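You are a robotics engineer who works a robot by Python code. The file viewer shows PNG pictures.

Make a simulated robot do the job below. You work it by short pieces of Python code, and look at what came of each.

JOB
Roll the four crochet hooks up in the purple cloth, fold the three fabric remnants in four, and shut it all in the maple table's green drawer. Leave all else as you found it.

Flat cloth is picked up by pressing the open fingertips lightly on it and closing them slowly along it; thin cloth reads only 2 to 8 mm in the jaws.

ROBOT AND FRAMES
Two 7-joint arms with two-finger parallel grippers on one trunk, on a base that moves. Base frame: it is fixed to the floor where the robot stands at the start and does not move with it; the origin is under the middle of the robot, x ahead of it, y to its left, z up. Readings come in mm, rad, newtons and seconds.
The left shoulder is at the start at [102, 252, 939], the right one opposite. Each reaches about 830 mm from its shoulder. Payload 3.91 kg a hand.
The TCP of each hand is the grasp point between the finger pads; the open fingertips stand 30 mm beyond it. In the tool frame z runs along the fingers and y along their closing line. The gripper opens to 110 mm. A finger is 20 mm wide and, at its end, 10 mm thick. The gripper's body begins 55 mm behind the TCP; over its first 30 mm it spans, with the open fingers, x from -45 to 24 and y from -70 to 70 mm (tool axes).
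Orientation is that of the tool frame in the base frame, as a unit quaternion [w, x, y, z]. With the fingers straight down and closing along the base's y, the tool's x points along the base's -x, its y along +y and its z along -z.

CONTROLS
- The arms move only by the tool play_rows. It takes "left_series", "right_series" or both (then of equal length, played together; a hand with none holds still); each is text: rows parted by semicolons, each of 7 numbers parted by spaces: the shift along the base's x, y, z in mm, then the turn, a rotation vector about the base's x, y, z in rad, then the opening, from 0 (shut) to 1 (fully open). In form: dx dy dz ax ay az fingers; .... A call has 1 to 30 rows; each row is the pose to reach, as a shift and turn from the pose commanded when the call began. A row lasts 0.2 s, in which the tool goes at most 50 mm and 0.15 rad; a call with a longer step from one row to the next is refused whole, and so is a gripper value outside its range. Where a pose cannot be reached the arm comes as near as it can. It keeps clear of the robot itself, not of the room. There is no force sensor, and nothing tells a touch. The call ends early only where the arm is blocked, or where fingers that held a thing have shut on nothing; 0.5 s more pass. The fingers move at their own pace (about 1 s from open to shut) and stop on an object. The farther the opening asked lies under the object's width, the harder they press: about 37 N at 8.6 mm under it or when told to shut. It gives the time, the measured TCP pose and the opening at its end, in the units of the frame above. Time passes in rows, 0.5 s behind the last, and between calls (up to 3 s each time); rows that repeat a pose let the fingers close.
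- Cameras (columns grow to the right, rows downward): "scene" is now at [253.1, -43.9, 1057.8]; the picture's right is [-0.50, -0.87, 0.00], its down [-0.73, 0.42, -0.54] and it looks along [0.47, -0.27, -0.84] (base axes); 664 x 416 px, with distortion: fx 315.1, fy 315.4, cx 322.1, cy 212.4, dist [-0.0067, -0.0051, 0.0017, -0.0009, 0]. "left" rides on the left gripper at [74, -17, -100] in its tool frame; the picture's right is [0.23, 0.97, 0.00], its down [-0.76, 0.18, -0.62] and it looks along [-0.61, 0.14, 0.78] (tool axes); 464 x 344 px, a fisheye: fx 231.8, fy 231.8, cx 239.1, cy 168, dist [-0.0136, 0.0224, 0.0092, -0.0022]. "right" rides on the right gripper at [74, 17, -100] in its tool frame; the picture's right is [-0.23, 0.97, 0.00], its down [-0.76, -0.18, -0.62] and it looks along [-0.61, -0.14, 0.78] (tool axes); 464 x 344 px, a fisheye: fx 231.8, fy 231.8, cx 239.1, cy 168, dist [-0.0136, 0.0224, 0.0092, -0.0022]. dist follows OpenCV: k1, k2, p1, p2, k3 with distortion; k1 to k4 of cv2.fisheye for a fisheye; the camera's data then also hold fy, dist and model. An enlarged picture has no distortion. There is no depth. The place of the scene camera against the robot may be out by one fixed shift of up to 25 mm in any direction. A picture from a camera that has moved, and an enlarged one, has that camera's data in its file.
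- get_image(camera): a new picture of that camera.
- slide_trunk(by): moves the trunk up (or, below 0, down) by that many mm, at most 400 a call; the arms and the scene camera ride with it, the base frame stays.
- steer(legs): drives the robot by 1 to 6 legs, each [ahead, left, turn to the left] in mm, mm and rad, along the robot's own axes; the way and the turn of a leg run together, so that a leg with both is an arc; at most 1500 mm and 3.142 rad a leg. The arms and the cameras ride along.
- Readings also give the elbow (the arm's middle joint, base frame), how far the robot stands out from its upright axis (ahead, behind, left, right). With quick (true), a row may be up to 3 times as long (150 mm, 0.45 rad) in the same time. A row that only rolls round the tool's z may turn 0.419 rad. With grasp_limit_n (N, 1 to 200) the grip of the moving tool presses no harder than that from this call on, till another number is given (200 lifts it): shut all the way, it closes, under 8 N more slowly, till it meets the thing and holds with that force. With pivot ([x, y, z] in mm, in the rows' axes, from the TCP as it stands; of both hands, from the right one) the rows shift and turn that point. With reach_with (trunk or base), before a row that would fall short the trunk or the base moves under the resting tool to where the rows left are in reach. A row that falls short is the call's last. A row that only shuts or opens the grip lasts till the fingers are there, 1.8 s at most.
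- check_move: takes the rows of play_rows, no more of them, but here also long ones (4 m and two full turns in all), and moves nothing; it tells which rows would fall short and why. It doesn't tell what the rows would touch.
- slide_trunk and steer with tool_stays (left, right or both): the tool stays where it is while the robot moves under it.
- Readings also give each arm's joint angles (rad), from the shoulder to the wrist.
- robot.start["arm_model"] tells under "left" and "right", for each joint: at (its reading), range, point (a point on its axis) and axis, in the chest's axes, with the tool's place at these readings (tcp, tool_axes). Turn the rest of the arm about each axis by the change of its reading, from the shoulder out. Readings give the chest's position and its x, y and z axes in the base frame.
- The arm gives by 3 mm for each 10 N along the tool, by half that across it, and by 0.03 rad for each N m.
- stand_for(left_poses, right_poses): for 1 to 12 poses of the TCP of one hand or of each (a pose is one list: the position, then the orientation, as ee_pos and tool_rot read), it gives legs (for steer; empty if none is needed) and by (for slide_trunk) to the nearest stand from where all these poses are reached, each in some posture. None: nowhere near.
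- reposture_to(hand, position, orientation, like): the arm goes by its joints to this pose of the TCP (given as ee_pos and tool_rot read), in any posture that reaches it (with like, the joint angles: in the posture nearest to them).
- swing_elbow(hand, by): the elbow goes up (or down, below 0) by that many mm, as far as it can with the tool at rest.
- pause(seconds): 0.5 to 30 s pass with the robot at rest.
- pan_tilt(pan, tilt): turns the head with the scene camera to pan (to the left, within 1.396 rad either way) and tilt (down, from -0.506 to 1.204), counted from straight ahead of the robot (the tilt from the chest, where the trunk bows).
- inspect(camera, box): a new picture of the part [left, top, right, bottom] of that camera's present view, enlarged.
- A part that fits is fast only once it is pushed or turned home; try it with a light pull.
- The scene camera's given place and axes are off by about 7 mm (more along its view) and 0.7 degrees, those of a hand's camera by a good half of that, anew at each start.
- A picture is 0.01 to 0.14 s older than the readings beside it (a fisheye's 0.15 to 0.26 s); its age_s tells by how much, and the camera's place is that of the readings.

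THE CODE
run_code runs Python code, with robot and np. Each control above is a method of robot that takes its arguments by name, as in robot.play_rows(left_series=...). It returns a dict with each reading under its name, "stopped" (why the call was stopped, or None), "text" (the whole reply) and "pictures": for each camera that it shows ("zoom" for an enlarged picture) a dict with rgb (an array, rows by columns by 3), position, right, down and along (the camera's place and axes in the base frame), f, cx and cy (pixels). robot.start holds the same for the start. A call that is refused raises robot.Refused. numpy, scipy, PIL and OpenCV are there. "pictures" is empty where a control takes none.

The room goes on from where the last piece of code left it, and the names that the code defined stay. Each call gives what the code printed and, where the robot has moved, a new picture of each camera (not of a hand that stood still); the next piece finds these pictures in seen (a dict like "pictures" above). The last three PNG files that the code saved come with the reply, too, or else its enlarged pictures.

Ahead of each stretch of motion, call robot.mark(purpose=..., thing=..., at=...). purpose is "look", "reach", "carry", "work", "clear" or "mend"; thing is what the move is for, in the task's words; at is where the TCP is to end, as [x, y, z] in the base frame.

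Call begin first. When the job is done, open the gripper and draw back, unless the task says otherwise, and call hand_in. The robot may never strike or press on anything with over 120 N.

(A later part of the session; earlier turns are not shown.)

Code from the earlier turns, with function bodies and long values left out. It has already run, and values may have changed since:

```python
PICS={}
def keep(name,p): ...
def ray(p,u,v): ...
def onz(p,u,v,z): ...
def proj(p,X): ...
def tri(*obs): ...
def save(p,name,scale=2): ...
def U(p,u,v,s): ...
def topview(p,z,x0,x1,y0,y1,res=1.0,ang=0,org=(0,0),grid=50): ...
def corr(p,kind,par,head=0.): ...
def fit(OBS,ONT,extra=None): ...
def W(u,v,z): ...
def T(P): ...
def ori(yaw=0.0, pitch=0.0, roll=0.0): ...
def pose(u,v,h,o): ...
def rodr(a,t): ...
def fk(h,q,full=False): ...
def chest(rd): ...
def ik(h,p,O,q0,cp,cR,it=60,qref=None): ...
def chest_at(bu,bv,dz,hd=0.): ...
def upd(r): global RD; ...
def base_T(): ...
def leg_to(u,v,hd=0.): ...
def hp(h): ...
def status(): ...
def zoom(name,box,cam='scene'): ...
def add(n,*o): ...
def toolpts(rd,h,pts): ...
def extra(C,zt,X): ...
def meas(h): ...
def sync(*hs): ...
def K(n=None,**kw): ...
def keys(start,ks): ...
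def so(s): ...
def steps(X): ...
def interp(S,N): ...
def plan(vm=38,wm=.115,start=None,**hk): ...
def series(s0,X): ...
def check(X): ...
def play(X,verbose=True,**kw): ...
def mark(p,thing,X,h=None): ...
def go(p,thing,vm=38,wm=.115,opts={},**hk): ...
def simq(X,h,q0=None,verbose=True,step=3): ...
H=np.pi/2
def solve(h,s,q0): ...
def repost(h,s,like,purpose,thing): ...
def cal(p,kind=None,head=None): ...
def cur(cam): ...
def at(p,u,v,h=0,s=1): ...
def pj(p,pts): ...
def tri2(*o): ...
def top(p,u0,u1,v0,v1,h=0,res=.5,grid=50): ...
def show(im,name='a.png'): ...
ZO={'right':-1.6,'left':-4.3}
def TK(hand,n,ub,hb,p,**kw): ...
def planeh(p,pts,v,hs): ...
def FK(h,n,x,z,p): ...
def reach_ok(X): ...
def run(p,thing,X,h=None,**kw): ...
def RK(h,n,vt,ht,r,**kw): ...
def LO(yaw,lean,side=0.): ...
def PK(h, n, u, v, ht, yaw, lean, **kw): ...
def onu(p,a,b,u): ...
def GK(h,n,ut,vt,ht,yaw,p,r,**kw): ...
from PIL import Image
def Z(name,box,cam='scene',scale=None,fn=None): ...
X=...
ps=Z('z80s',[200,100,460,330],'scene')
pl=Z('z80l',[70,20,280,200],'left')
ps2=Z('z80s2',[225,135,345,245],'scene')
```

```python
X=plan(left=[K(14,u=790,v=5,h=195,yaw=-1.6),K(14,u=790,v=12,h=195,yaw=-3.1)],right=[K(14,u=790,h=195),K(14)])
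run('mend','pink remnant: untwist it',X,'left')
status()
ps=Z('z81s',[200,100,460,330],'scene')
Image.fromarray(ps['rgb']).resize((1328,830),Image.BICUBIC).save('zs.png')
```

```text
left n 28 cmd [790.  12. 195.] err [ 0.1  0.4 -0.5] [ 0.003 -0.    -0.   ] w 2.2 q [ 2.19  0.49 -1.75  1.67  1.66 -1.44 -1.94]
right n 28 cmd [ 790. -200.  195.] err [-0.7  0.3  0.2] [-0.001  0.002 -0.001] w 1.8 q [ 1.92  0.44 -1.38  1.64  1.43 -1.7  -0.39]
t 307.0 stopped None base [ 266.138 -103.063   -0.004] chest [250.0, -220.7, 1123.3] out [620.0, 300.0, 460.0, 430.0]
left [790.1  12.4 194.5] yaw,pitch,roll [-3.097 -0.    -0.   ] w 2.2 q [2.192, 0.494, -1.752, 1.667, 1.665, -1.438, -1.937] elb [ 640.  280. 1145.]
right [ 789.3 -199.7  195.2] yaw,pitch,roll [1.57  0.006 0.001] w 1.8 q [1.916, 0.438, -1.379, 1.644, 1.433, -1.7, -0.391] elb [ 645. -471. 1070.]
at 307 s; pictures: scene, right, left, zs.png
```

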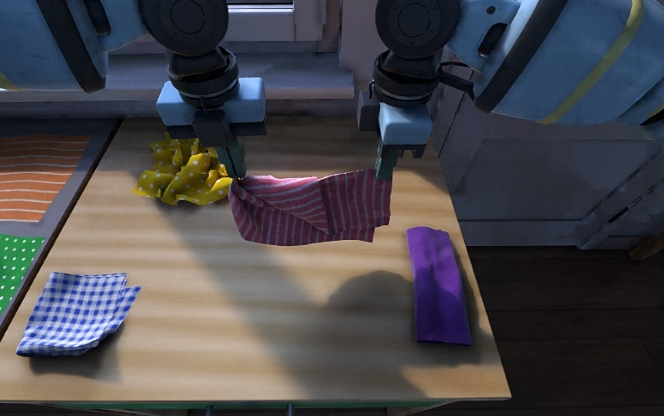

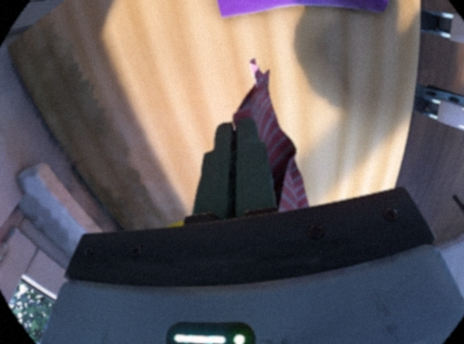

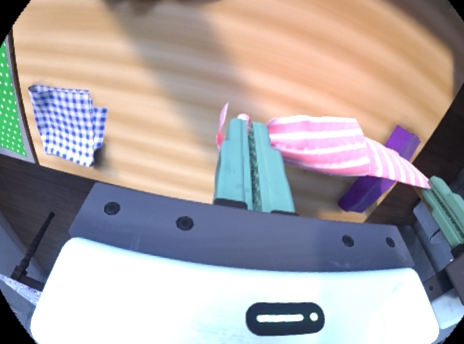

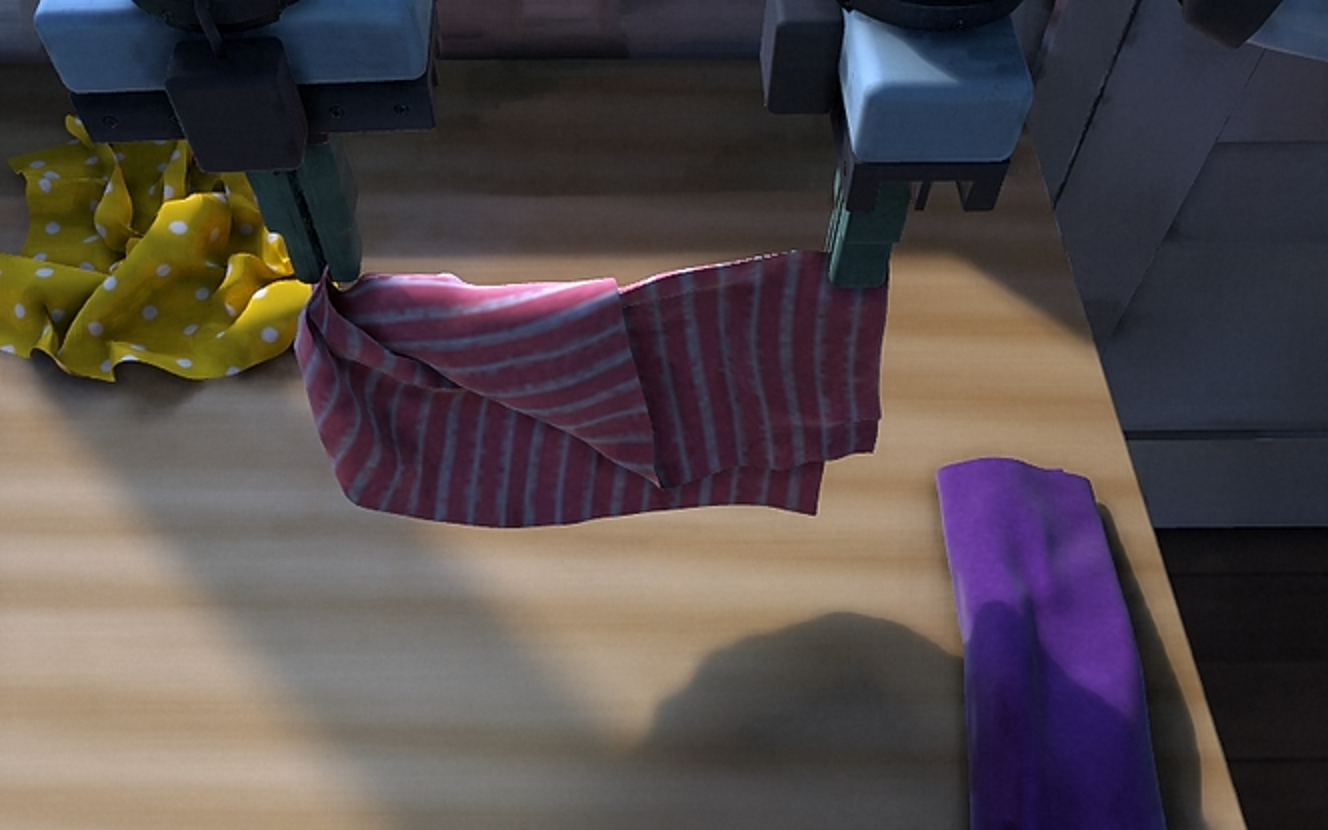

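```python
pl=Z('z81l',[200,70,440,230],'left')
Image.fromarray(pl['rgb']).resize((928,928),Image.BICUBIC).save('zl.png')
pr=Z('z81r',[190,50,350,215],'right')
Image.fromarray(pr['rgb']).resize((928,928),Image.BICUBIC).save('zr.png')
ps2=Z('z81s2',[220,150,345,250],'scene')
Image.fromarray(ps2['rgb']).resize((1328,830),Image.BICUBIC).save('zs.png')
```

```text
at 307 s; pictures: zl.png, zr.png, zs.png
```

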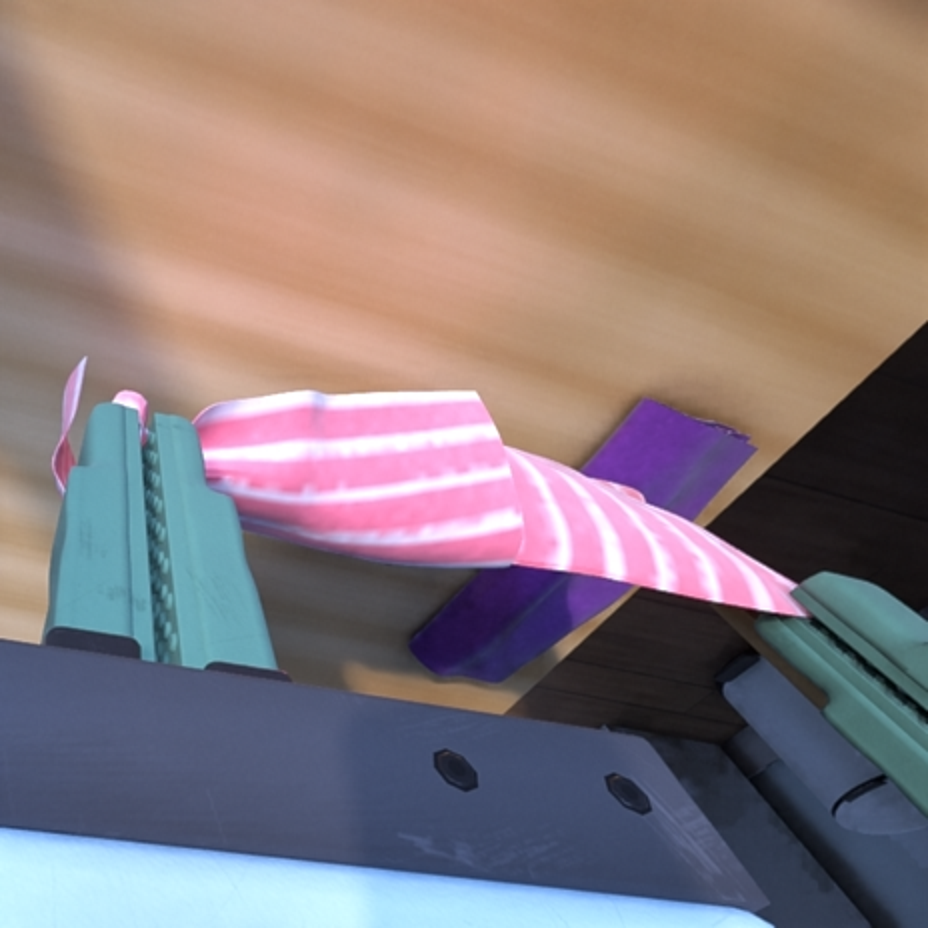

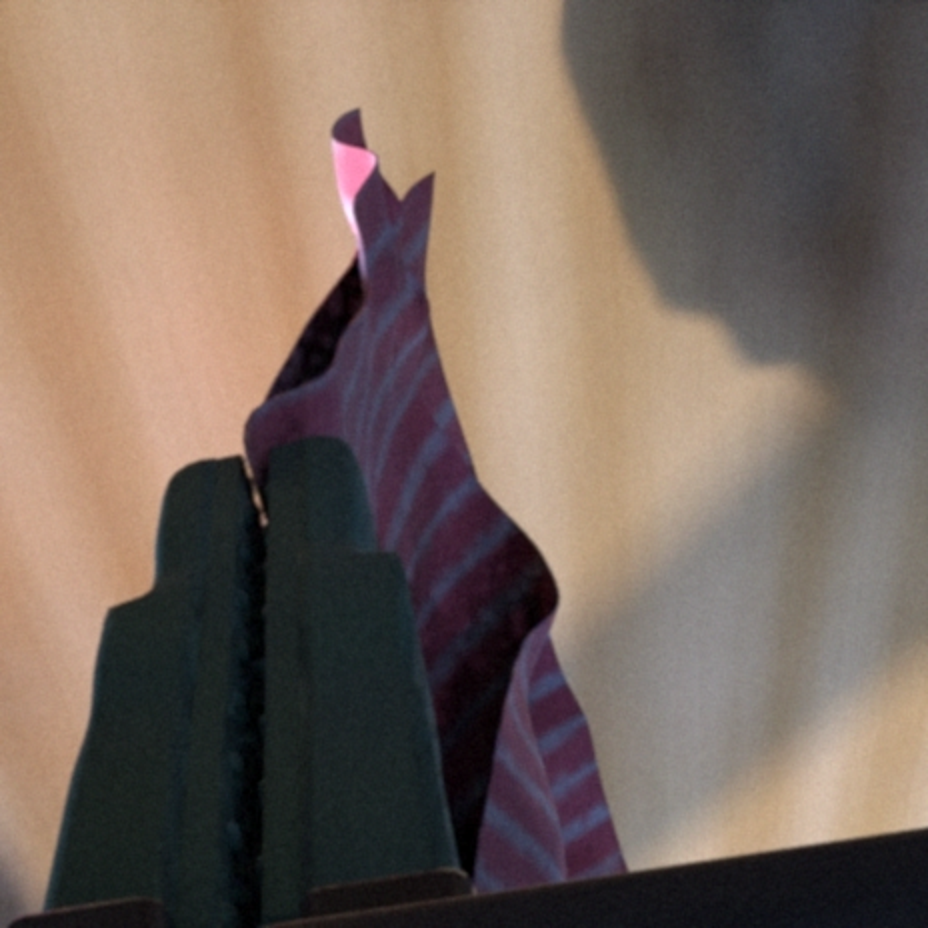

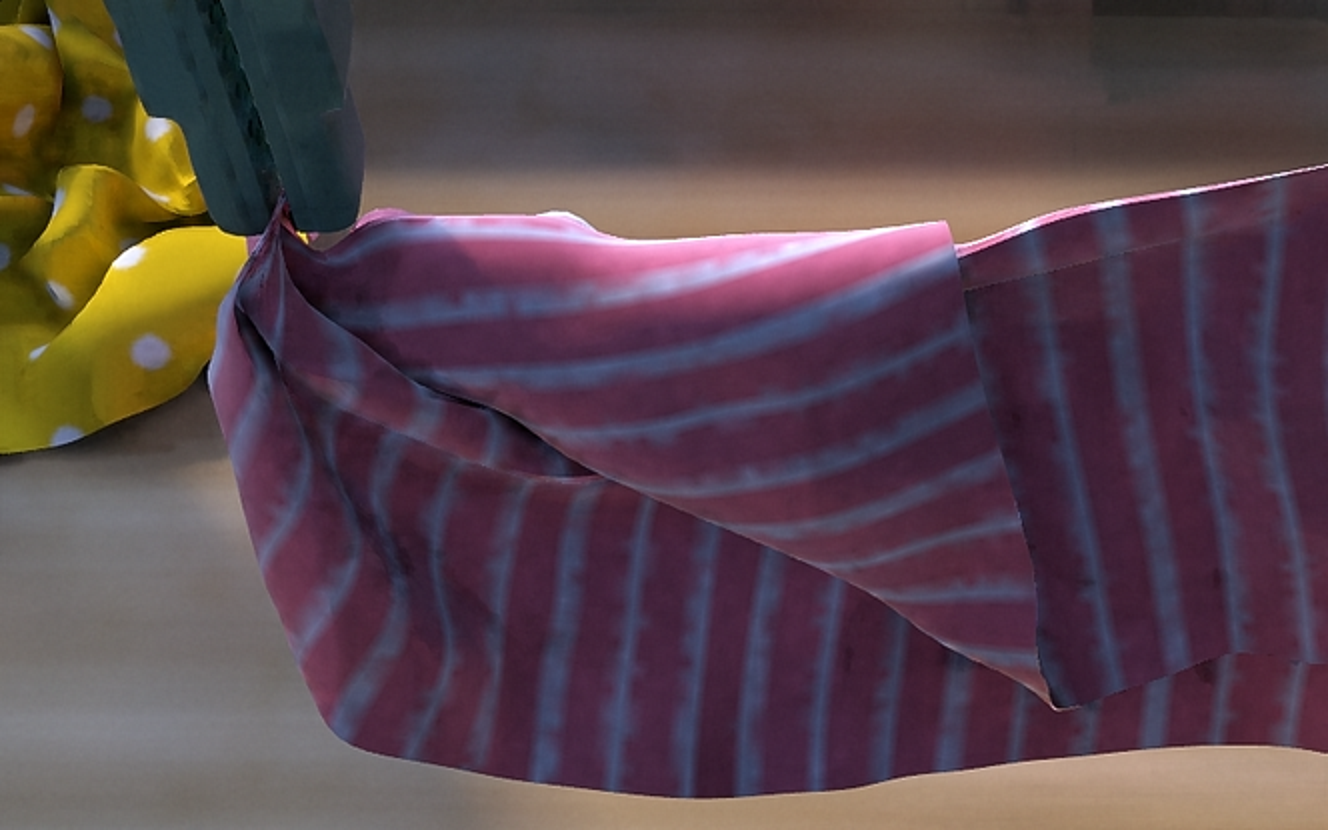

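```python
def both(seq,vl,vr,**kw):
    return dict(left=[K(n,u=u,h=h+ZO['left'],v=vl,**k) for n,u,h,k in seq],right=[K(n,u=u,h=h+ZO['right'],v=vr,**k) for n,u,h,k in seq])
seq=[(2,780,160,{}),(3,730,120,{}),(3,670,75,{}),(3,625,44,{}),(1,620,42,dict(g=12)),(2,612,42,dict(g=26)),(3,615,105,dict(g=28))]
X=plan(**both(seq,14,-203))
run('mend','pink remnant: lay it down to take two corners',X,'right')
status()
ps=Z('z82s',[200,200,440,400],'scene')
Image.fromarray(ps['rgb']).resize((1328,830),Image.BICUBIC).save('zs.png')
```

```text
left n 17 cmd [615.   14.  100.7] err [-0.6  0.4  0.3] [-0.004 -0.001 -0.004] w 28.6 q [ 2.04  0.6  -1.9   2.27  1.32 -1.32 -1.4 ]
right n 17 cmd [ 615.  -203.   103.4] err [-0.3  0.2  0.4] [ 0.002 -0.003 -0.001] w 26.2 q [ 1.68  0.57 -1.52  2.24  1.22 -1.64  0.07]
t 311.4 stopped None base [ 266.178 -103.155   -0.004] chest [249.9, -220.7, 1123.3] out [440.0, 300.0, 490.0, 470.0]
left [614.4  14.4 101. ] yaw,pitch,roll [-3.104 -0.001 -0.004] w 28.6 q [2.039, 0.602, -1.897, 2.269, 1.323, -1.321, -1.4] elb [ 625.  313. 1094.]
right [ 614.7 -202.8  103.8] yaw,pitch,roll [1.573 0.001 0.002] w 26.2 q [1.684, 0.574, -1.517, 2.241, 1.215, -1.644, 0.07] elb [ 608. -512. 1003.]
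at 311 s; pictures: scene, right, left, zs.png
```

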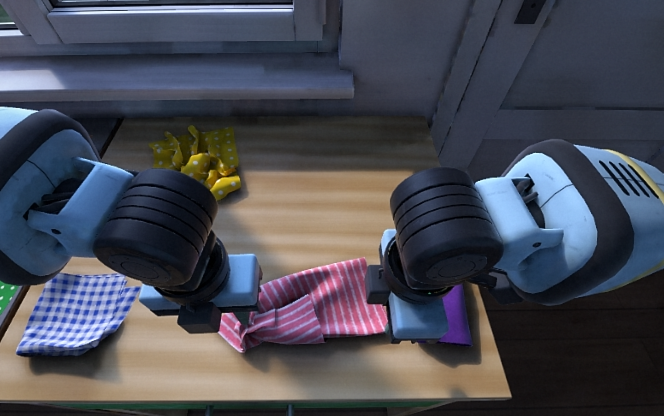

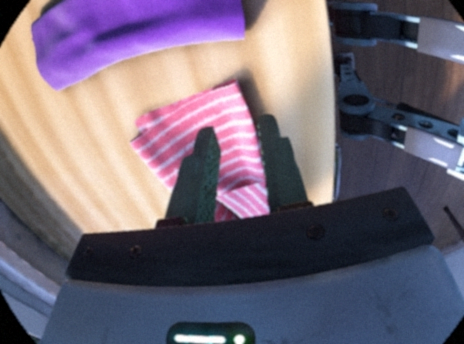

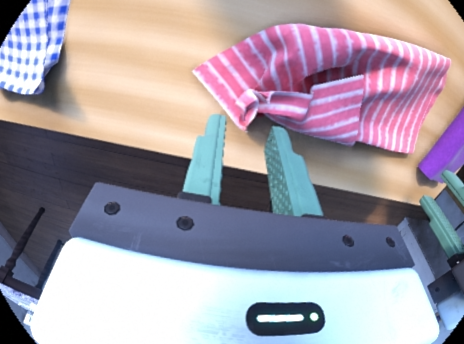

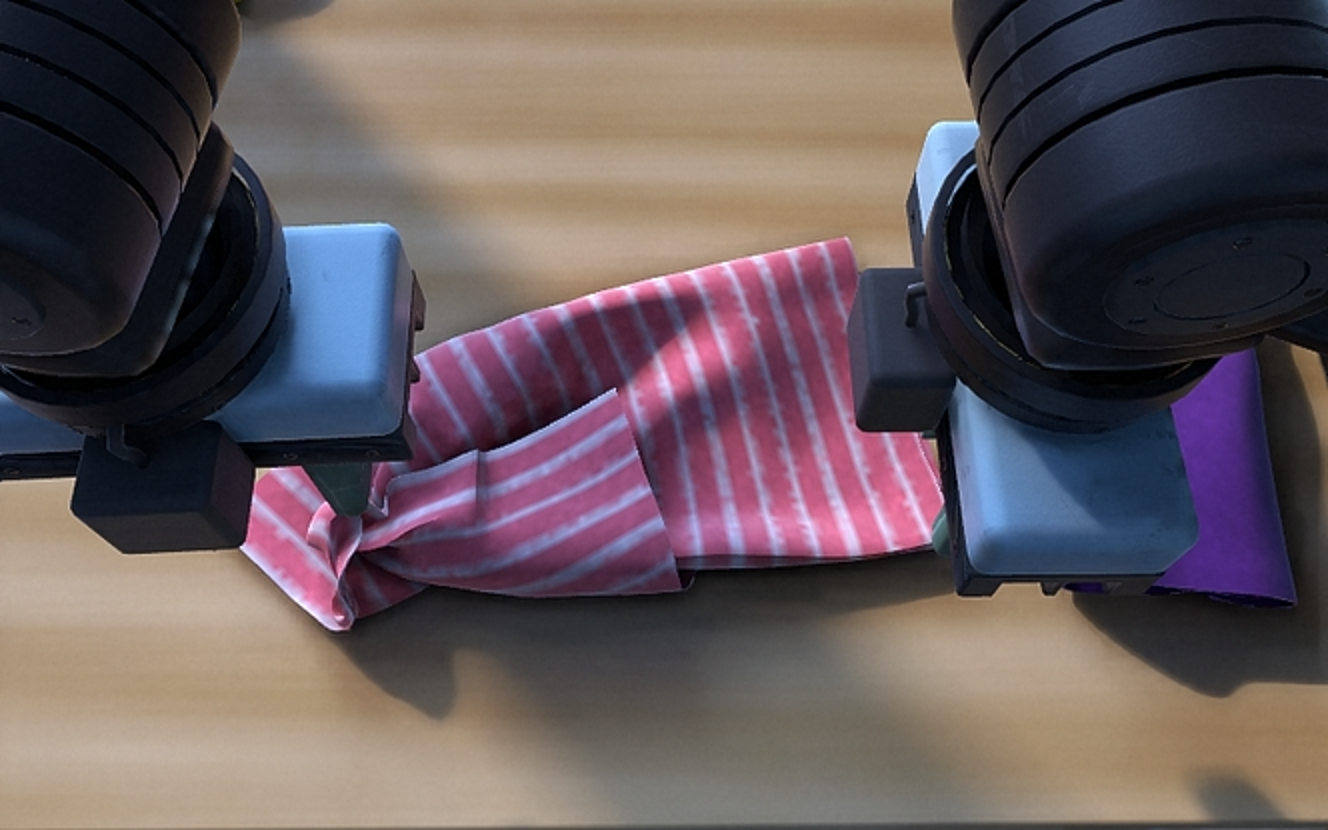

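```python
pl=Z('z82l',[180,10,340,150],'left'); pr=Z('z82r',[110,70,270,200],'right')
Image.fromarray(pl['rgb']).resize((928,928),Image.BICUBIC).save('zl.png')
Image.fromarray(pr['rgb']).resize((928,928),Image.BICUBIC).save('zr.png')
for h in (0,5): print(at(ps,848/2,238/2,h),at(ps,242/2,546/2,h),at(ps,600/2,294/2,h))
a=top(pl,570,770,-230,70,2,0.3,20); show(a,'a.png')
```

```text
[ 740.5 -186.7   -0. ] [615.2  47.4  -0. ] [715.3 -82.   -0. ]
[ 737.9 -185.9    5. ] [613.8  45.8   5. ] [712.9 -82.3   5. ]
at 311 s; pictures: zl.png, zr.png, a.png
```

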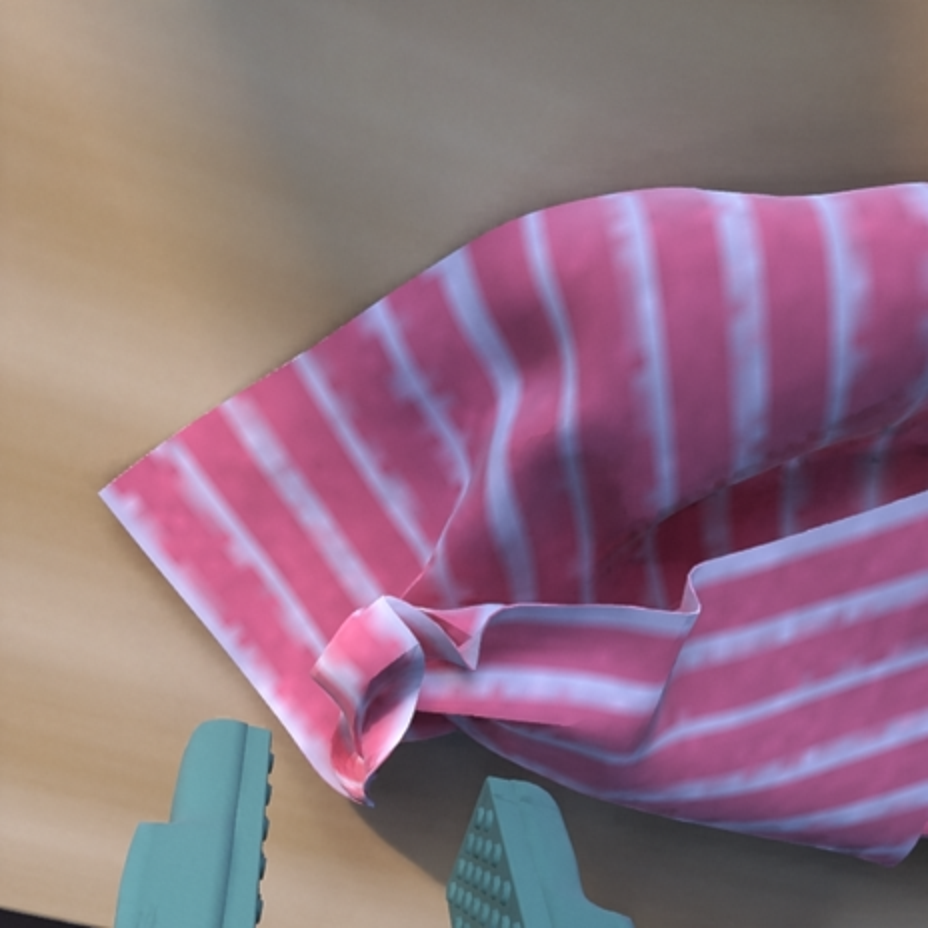

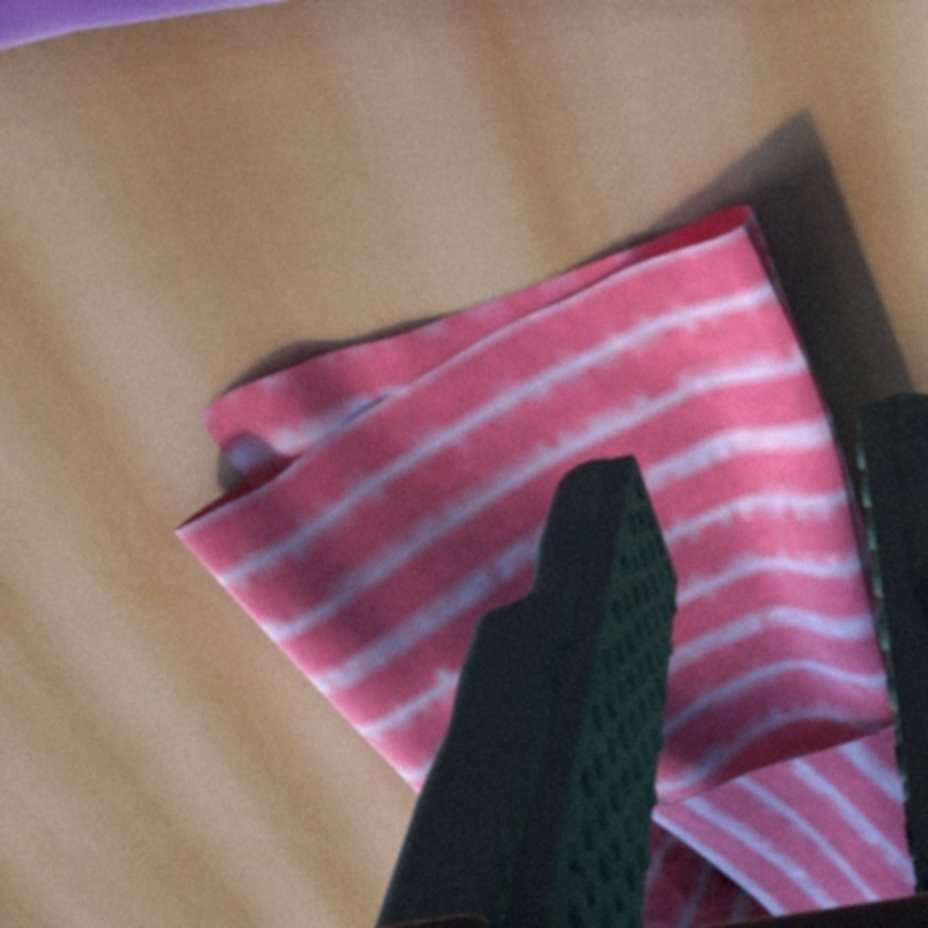

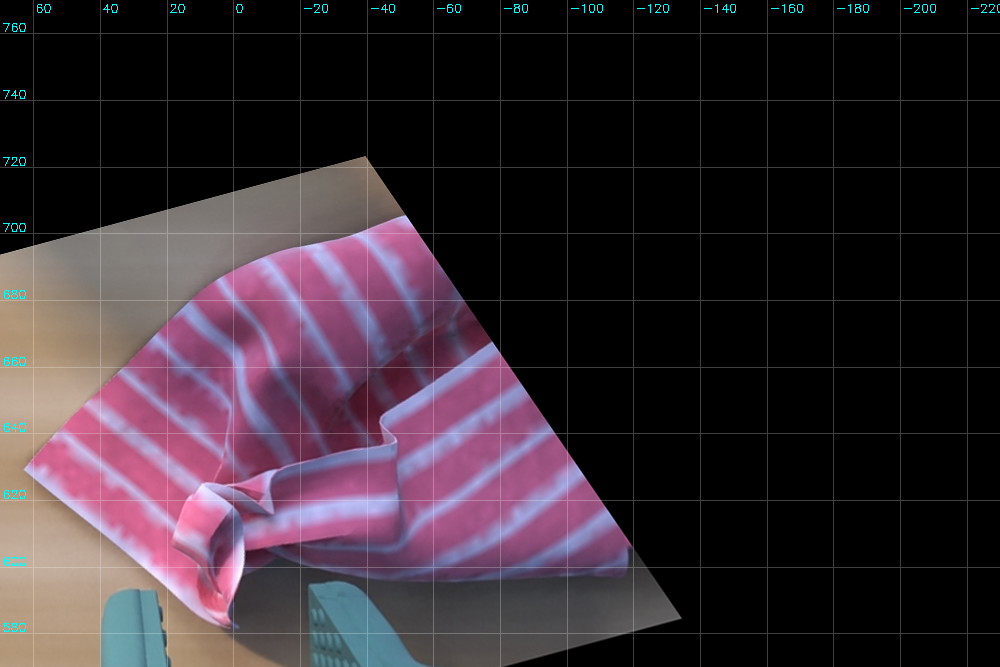

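```python
X=plan(left=[K(13,u=624,v=40,h=90,yaw=-1.3),K(5,u=627,v=41.5,h=56,yaw=-0.76,g=25)],
       right=[K(4),K(9,u=712,v=-182,h=88,yaw=1.78),K(5,u=720.6,v=-178.2,h=58,yaw=1.81,g=25)])
run('reach','pink remnant: two neighbouring corners',X,'right')
status()
pl=Z('z83l',[160,40,320,200],'left'); pr=Z('z83r',[150,50,310,210],'right')
Image.fromarray(pl['rgb']).resize((928,928),Image.BICUBIC).save('zl.png')
Image.fromarray(pr['rgb']).resize((928,928),Image.BICUBIC).save('zr.png')
```

```text
left n 30 cmd [627.   41.5  56. ] err [ 0.1 -0.2  0.3] [-0.004 -0.001  0.006] w 25.6 q [ 1.79  0.7  -1.77  2.2   1.17 -1.4   0.8 ]
right n 30 cmd [ 720.6 -178.2   58. ] err [-0.3 -0.1 -0.1] [ 0.    -0.007  0.001] w 26.2 q [ 1.68  0.44 -1.53  1.78  1.2  -1.52 -0.46]
t 317.8 stopped None base [ 266.138 -103.063   -0.004] chest [249.9, -220.8, 1123.6] out [510.0, 300.0, 520.0, 420.0]
left [627.1  41.3  56.3] yaw,pitch,roll [-0.764 -0.001  0.006] w 25.6 q [1.792, 0.703, -1.773, 2.203, 1.166, -1.403, 0.798] elb [ 596.  340. 1033.]
right [ 720.3 -178.3   57.9] yaw,pitch,roll [ 1.81  -0.003  0.004] w 26.2 q [1.684, 0.442, -1.534, 1.785, 1.204, -1.518, -0.464] elb [ 625. -471.  996.]
at 318 s; pictures: scene, right, left, zl.png, zr.png
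```

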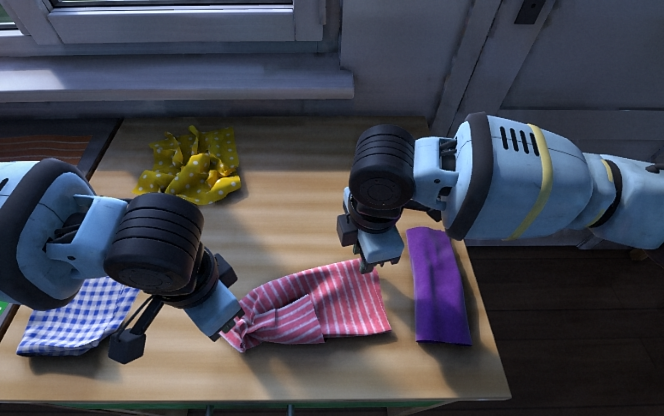

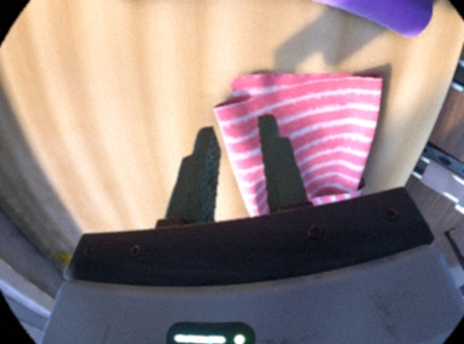

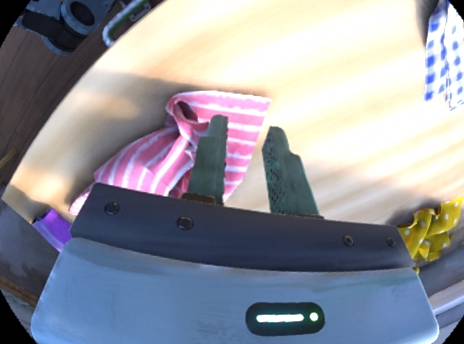

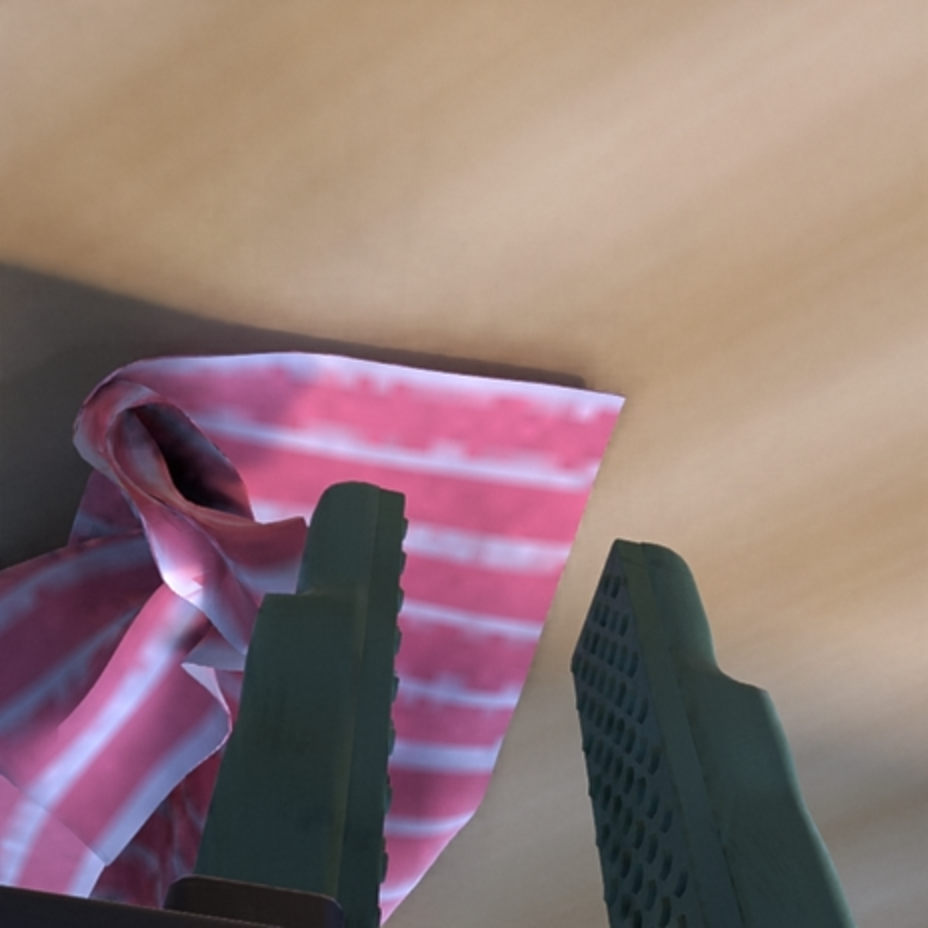

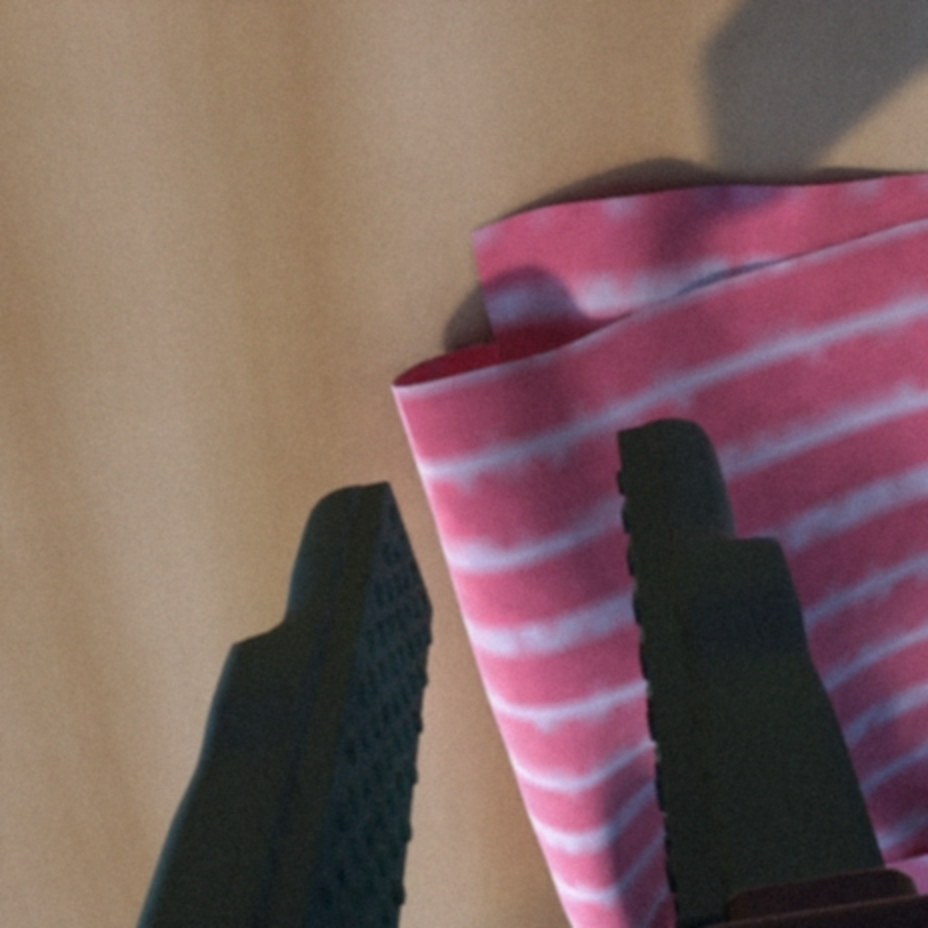

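```python
p82r=cal(PICS['z82r'])
print('apex',tri2((pr,394/2,384/2),(p82r,176/2,531/2)), tri2((pr,394/2,384/2),(ps,848/2,238/2)))
print('A',tri2((pr,471/2,234/2),(p82r,203/2,418/2)))
for h in (0,3,6): print(h,at(pr,394/2,384/2,h),at(pr,470/2,645/2,h),'| A',at(pr,471/2,234/2,h),at(pr,497/2,342/2,h),'| L',at(pl,624/2,398/2,h),at(pl,530/2,680/2,h),at(pl,320/2,354/2,h))
```

```text
apex (array([ 736.1, -185.7,    6.2]), array([1., 1.])) (array([ 736.8, -186.2,    5.8]), array([0.7, 0.7]))
A (array([ 725.9, -201.5,   -5.6]), array([0.7, 0.7]))
0 [ 736.8 -184.1   -0. ] [ 727.7 -140.1   -0. ] | A [ 725.8 -204.    -0. ] [ 722.7 -190.    -0. ] | L [626.3  65.9  -0. ] [661.8  31.7  -0. ] [599.5  32.9  -0. ]
3 [ 736.5 -185.4    3. ] [ 727.5 -142.3    3. ] | A [ 725.7 -204.9    3. ] [ 722.6 -191.2    3. ] | L [625.1  66.1   3. ] [659.9  32.6   3. ] [598.8  33.8   3. ]
6 [ 736.2 -186.7    6. ] [ 727.4 -144.5    6. ] | A [ 725.6 -205.8    6. ] [ 722.6 -192.4    6. ] | L [623.9  66.4   6. ] [658.   33.4   6. ] [598.1  34.6   6. ]
at 318 s; pictures: none, as the robot has not moved
```

```python
X=plan(right=[K(2,u=732.4,v=-174.5,h=42,yaw=1.77,g=20),K(2,h=27.2),K(1),K(4,g=7),K(1,g=0),K(3,h=62)],
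       left=[K(2,u=624.7,v=46.5,h=36,g=25),K(2,h=23.5),K(1),K(4,g=7),K(1,g=0),K(3,h=58)])
run('reach','pink remnant: two neighbouring corners',X,'right',grasp_limit_n=10)
status()
```

```text
right n 13 cmd [ 732.4 -174.5   62. ] err [-0.7  0.4  0.6] [ 0.003 -0.006  0.003] w 1.8 q [ 1.7   0.42 -1.53  1.74  1.22 -1.52 -0.45]
left n 13 cmd [624.7  46.5  58. ] err [ 0.3  0.6 -0.2] [ 0.003 -0.002  0.   ] w 1.6 q [ 1.8   0.73 -1.78  2.22  1.17 -1.4   0.8 ]
t 322.0 stopped None base [ 266.047 -103.103   -0.004] chest [250.4, -220.9, 1122.4] out [520.0, 300.0, 520.0, 420.0]
left [625.   47.1  57.8] yaw,pitch,roll [-0.757 -0.002  0.   ] w 1.6 q [1.801, 0.726, -1.775, 2.222, 1.171, -1.398, 0.796] elb [ 593.  347. 1035.]
right [ 731.7 -174.1   62.6] yaw,pitch,roll [ 1.773 -0.002  0.005] w 1.8 q [1.705, 0.422, -1.527, 1.745, 1.223, -1.517, -0.45] elb [ 629. -465. 1000.]
at 322 s; pictures: scene, right, left
```

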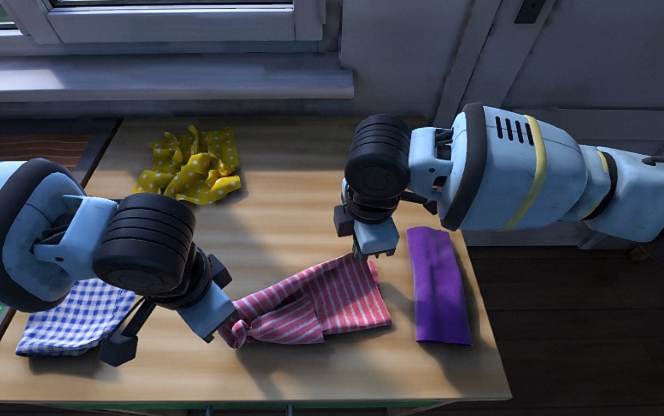

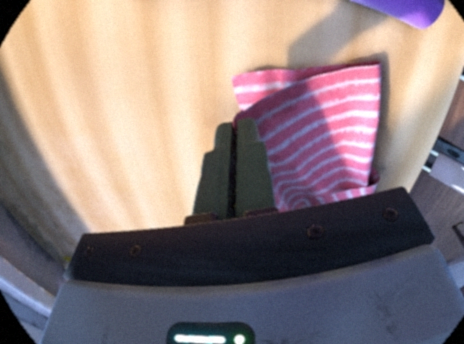

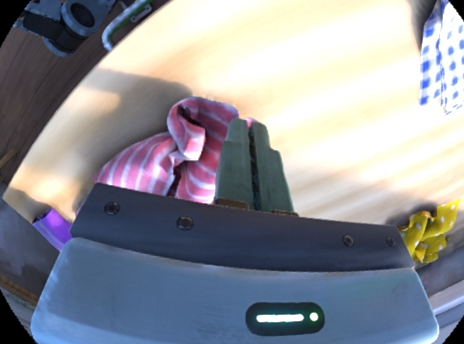

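```python
X=plan(right=[K(6,u=770,v=-195,h=200,yaw=1.68,pitch=0.15),K(6,u=830,v=-215,h=325,yaw=H,pitch=0.5)],
       left=[K(6,u=715,v=40,h=200,yaw=-1.2,pitch=0.15),K(6,u=830,v=29,h=323,yaw=-H,pitch=0.5)])
run('mend','pink remnant: hang it open',X,'right')
status()
ps=Z('z84s',[180,20,480,320],'scene')
Image.fromarray(ps['rgb']).resize((1328,830),Image.BICUBIC).save('zs.png')
```

```text
right n 12 cmd [ 830. -215.  325.] err [-0.3  0.2  0.9] [ 0.002  0.001 -0.002] w 1.8 q [ 2.11  0.52 -1.32  1.83  1.19 -1.68 -0.34]
left n 12 cmd [830.  29. 323.] err [0.1 0.3 0.1] [0.001 0.005 0.003] w 1.6 q [ 2.28  0.6  -1.54  1.86  1.3  -1.51 -0.31]
t 325.0 stopped None base [ 266.047 -103.103   -0.004] chest [249.7, -220.9, 1123.9] out [590.0, 300.0, 480.0, 460.0]
left [830.1  29.3 323.1] yaw,pitch,roll [-1.57   0.505  0.003] w 1.6 q [2.283, 0.602, -1.539, 1.857, 1.3, -1.513, -0.309] elb [ 620.  312. 1176.]
right [ 829.7 -214.8  325.9] yaw,pitch,roll [1.573 0.501 0.001] w 1.8 q [2.114, 0.517, -1.319, 1.826, 1.189, -1.676, -0.339] elb [ 637. -495. 1134.]
at 326 s; pictures: scene, right, left, zs.png
```

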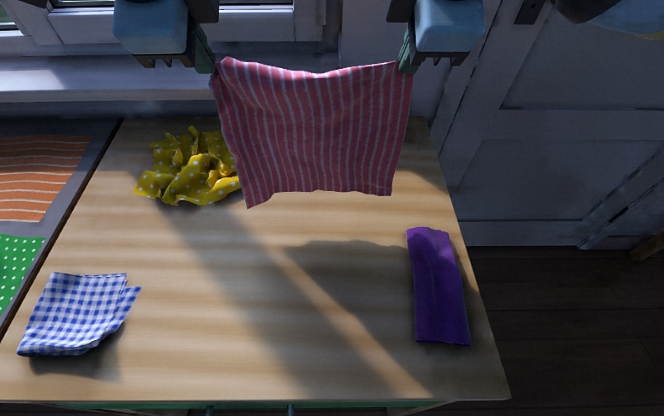

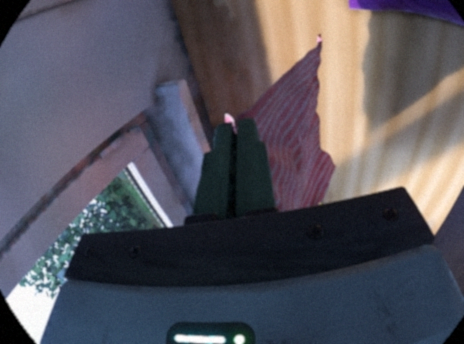

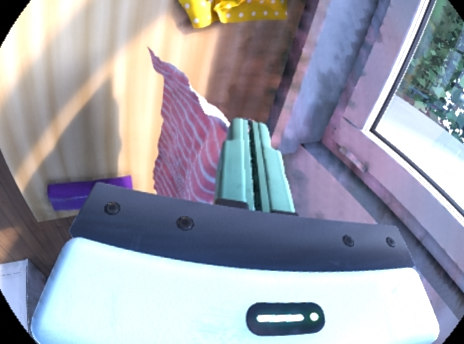

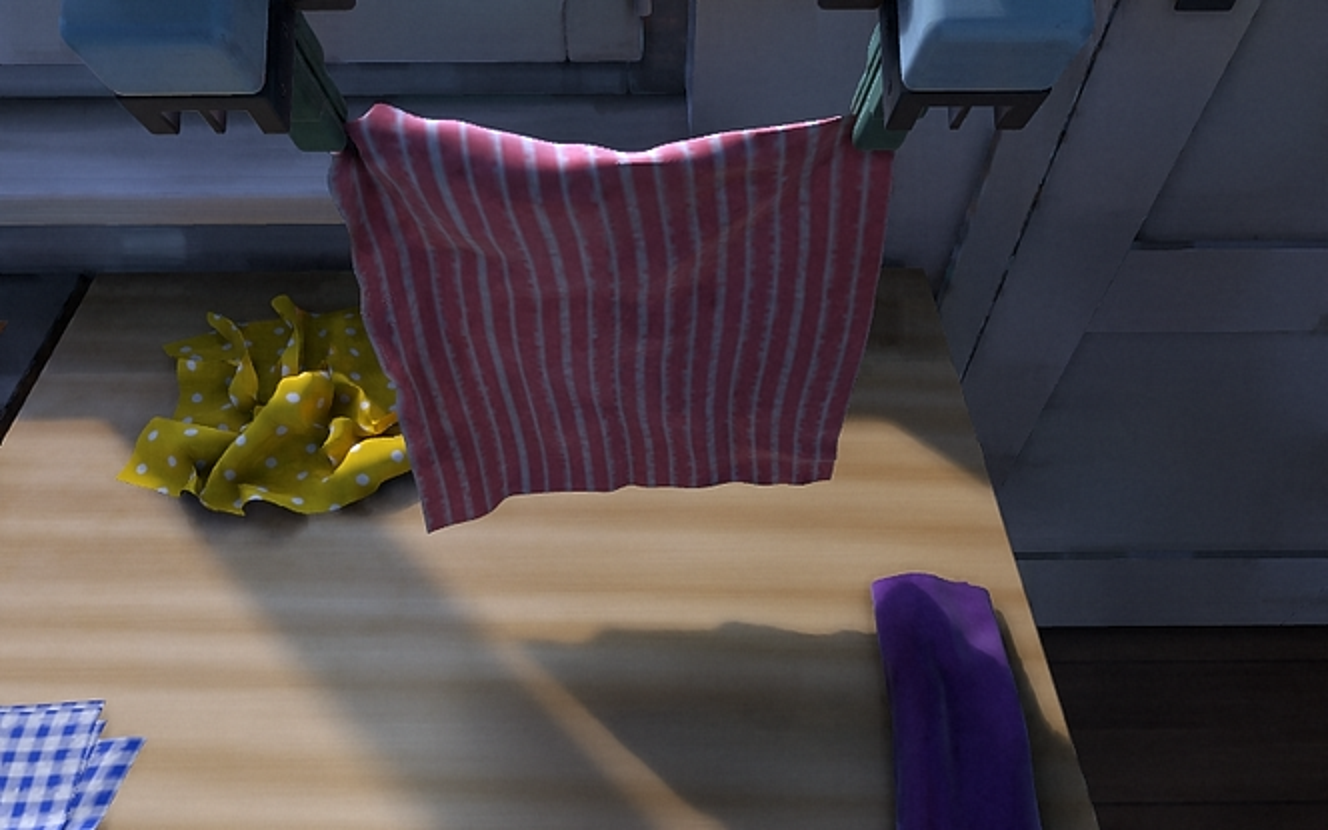

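```python
pl=cur('left'); pr=cur('right')
print(tri2((ps,430/2,532/2),(pl,149,47)), tri2((ps,831/2,479/2),(pr,320,36)))
def tipk(hand,n,ut,ht,p,**kw): return GK(hand,n,ut,kw.pop('v'),ht,kw.pop('yaw'),p,0,**kw)
def pair(seq,vl,vr):
    return dict(left=[tipk('left',s[0],s[1],s[2],s[3],v=vl,yaw=-H,**(s[4] if len(s)>4 else {})) for s in seq],
                right=[tipk('right',s[0],s[1],s[2],s[3],v=vr,yaw=H,**(s[4] if len(s)>4 else {})) for s in seq])
seq=[(3,830,245,0.45),(4,750,195,0.3),(4,670,145,0.15),(3,615,112,0.0)]
X=plan(**pair(seq,32,-219)); print(reach_ok(X))
seq2=seq+[(4,690,95,-0.15),(4,760,45,-0.35),(3,790,10,-0.45),(3,815,8,-0.45)]
X2=plan(**pair(seq2,32,-219)); print(reach_ok(X2))
```

```text
(array([825. ,  28.6,  25.1]), array([1.9, 1.9])) (array([ 834.8, -234.1,   65.8]), array([0.6, 0.6]))
True
True
at 327 s; pictures: scene
```

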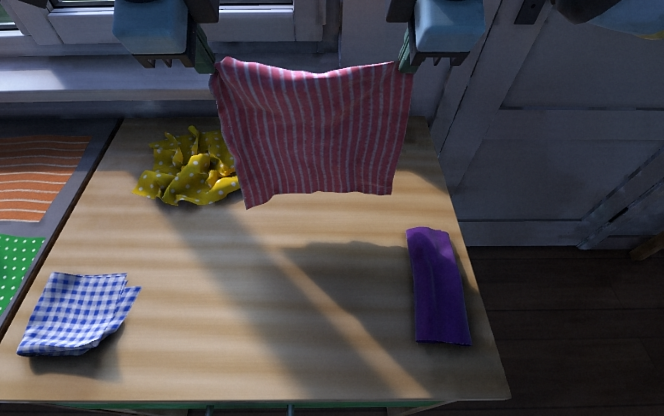

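```python
def pair2(L,Rr):
    f=lambda hand,s,yaw: GK(hand,s[0],s[1],s[2],s[3],yaw,s[4],0,**(s[5] if len(s)>5 else {}))
    return dict(left=[f('left',s,-H) for s in L],right=[f('right',s,H) for s in Rr])
L=[(3,815,33,268,0.45),(4,735,34,212,0.3),(4,650,34,158,0.15),(3,585,34,118,0.0)]
Rr=[(3,828,-217,240,0.45),(4,752,-216,188,0.3),(4,672,-215,138,0.15),(3,610,-215,100,0.0)]
X=plan(**pair2(L,Rr))
run('work','pink remnant: lay its lower half flat',X,'right')
status()
ps=Z('z85s',[190,170,450,400],'scene')
Image.fromarray(ps['rgb']).resize((1328,830),Image.BICUBIC).save('zs.png')
```

```text
left n 14 cmd [585.   34.  143.7] err [-0.1 -0.4 -0. ] [0.002 0.006 0.001] w 1.6 q [ 1.98  0.7  -1.71  2.43  1.37 -1.5   0.18]
right n 14 cmd [ 610.  -215.   128.4] err [-0.   0.3  0.6] [-0.001  0.002  0.006] w 1.8 q [ 1.73  0.61 -1.48  2.3   1.29 -1.67  0.09]
t 330.5 stopped None base [ 266.178 -103.155   -0.004] chest [250.0, -220.9, 1122.8] out [420.0, 300.0, 510.0, 480.0]
left [584.9  33.6 143.7] yaw,pitch,roll [-1.569  0.006  0.001] w 1.6 q [1.984, 0.7, -1.71, 2.431, 1.374, -1.497, 0.175] elb [ 608.  340. 1085.]
right [ 610.  -214.7  129. ] yaw,pitch,roll [1.57  0.002 0.006] w 1.8 q [1.731, 0.614, -1.484, 2.3, 1.286, -1.667, 0.086] elb [ 607. -523. 1018.]
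at 331 s; pictures: scene, right, left, zs.png
```

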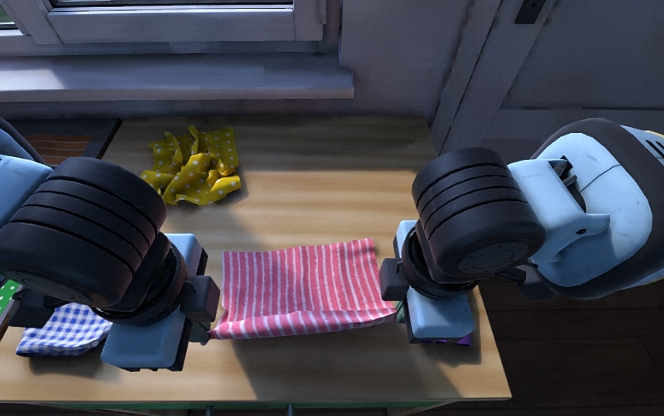

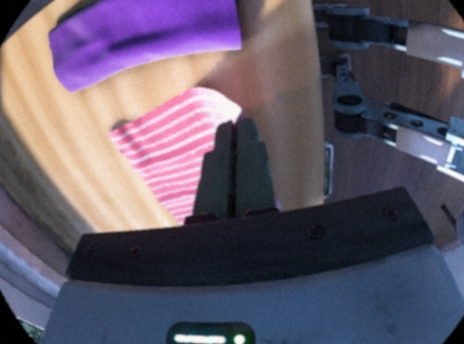

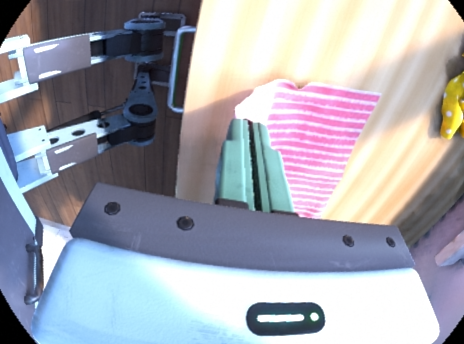

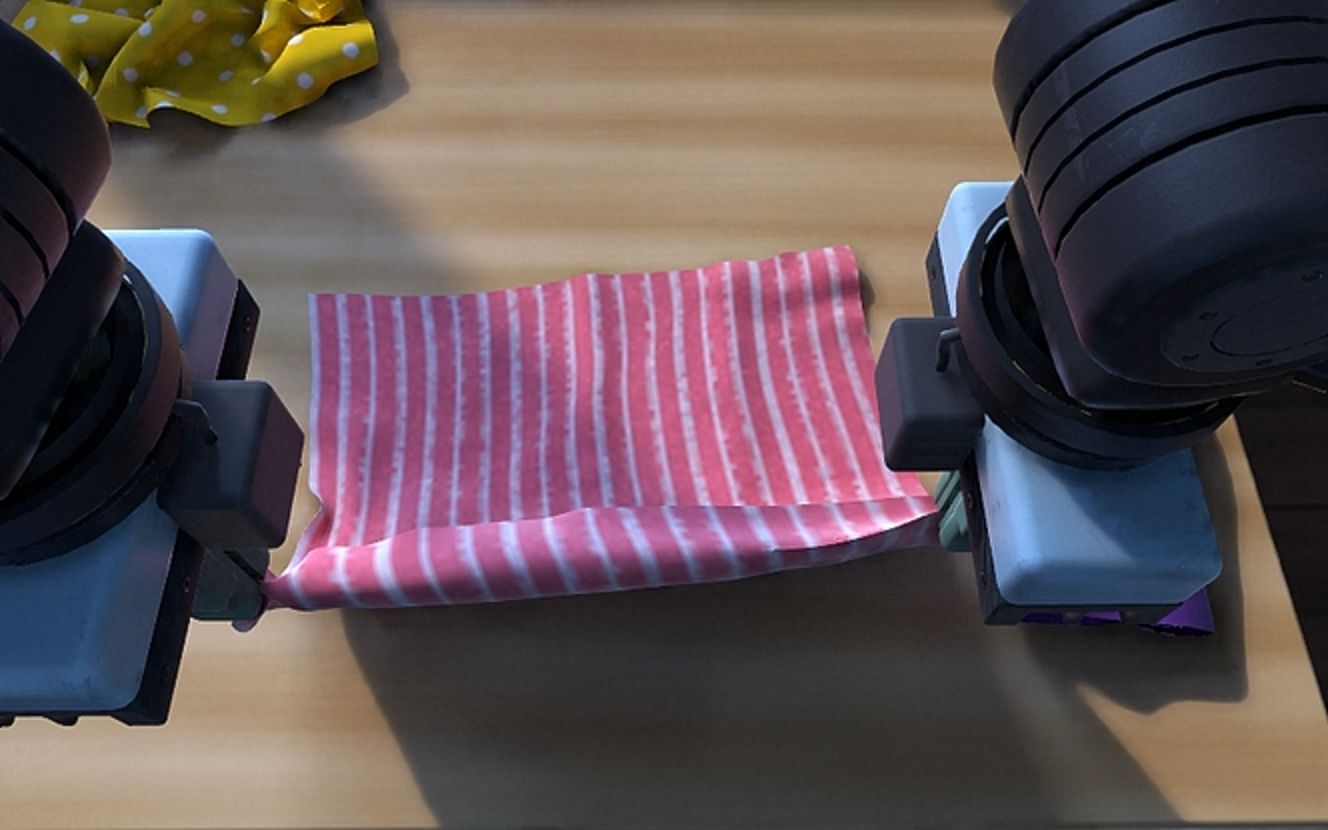

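```python
pl=Z('z85l',[200,50,400,220],'left'); pr=Z('z85r',[90,60,280,230],'right')
Image.fromarray(pl['rgb']).resize((928,928),Image.BICUBIC).save('zl.png')
Image.fromarray(pr['rgb']).resize((928,928),Image.BICUBIC).save('zr.png')
l0=cur('left'); r0=cur('right')
print('FL',at(ps,310/2,294/2,0),at(l0,380,94,0),'FR',at(ps,849/2,247/2,0),at(r0,109,132,0),'mid',at(ps,590/2,274/2,3))
print('Ledge',at(ps,309/2,485/2,0),'Redge',at(ps,886/2,460/2,0))
```

```text
FL [753.7  66.8  -0. ] [752.9  70.3  -0. ] FR [ 779.  -202.5   -0. ] [ 773.8 -203.8   -0. ] mid [762.4 -71.7   3. ]
Ledge [657.4  49.9  -0. ] Redge [ 667.3 -208.4   -0. ]
at 331 s; pictures: zl.png, zr.png
```

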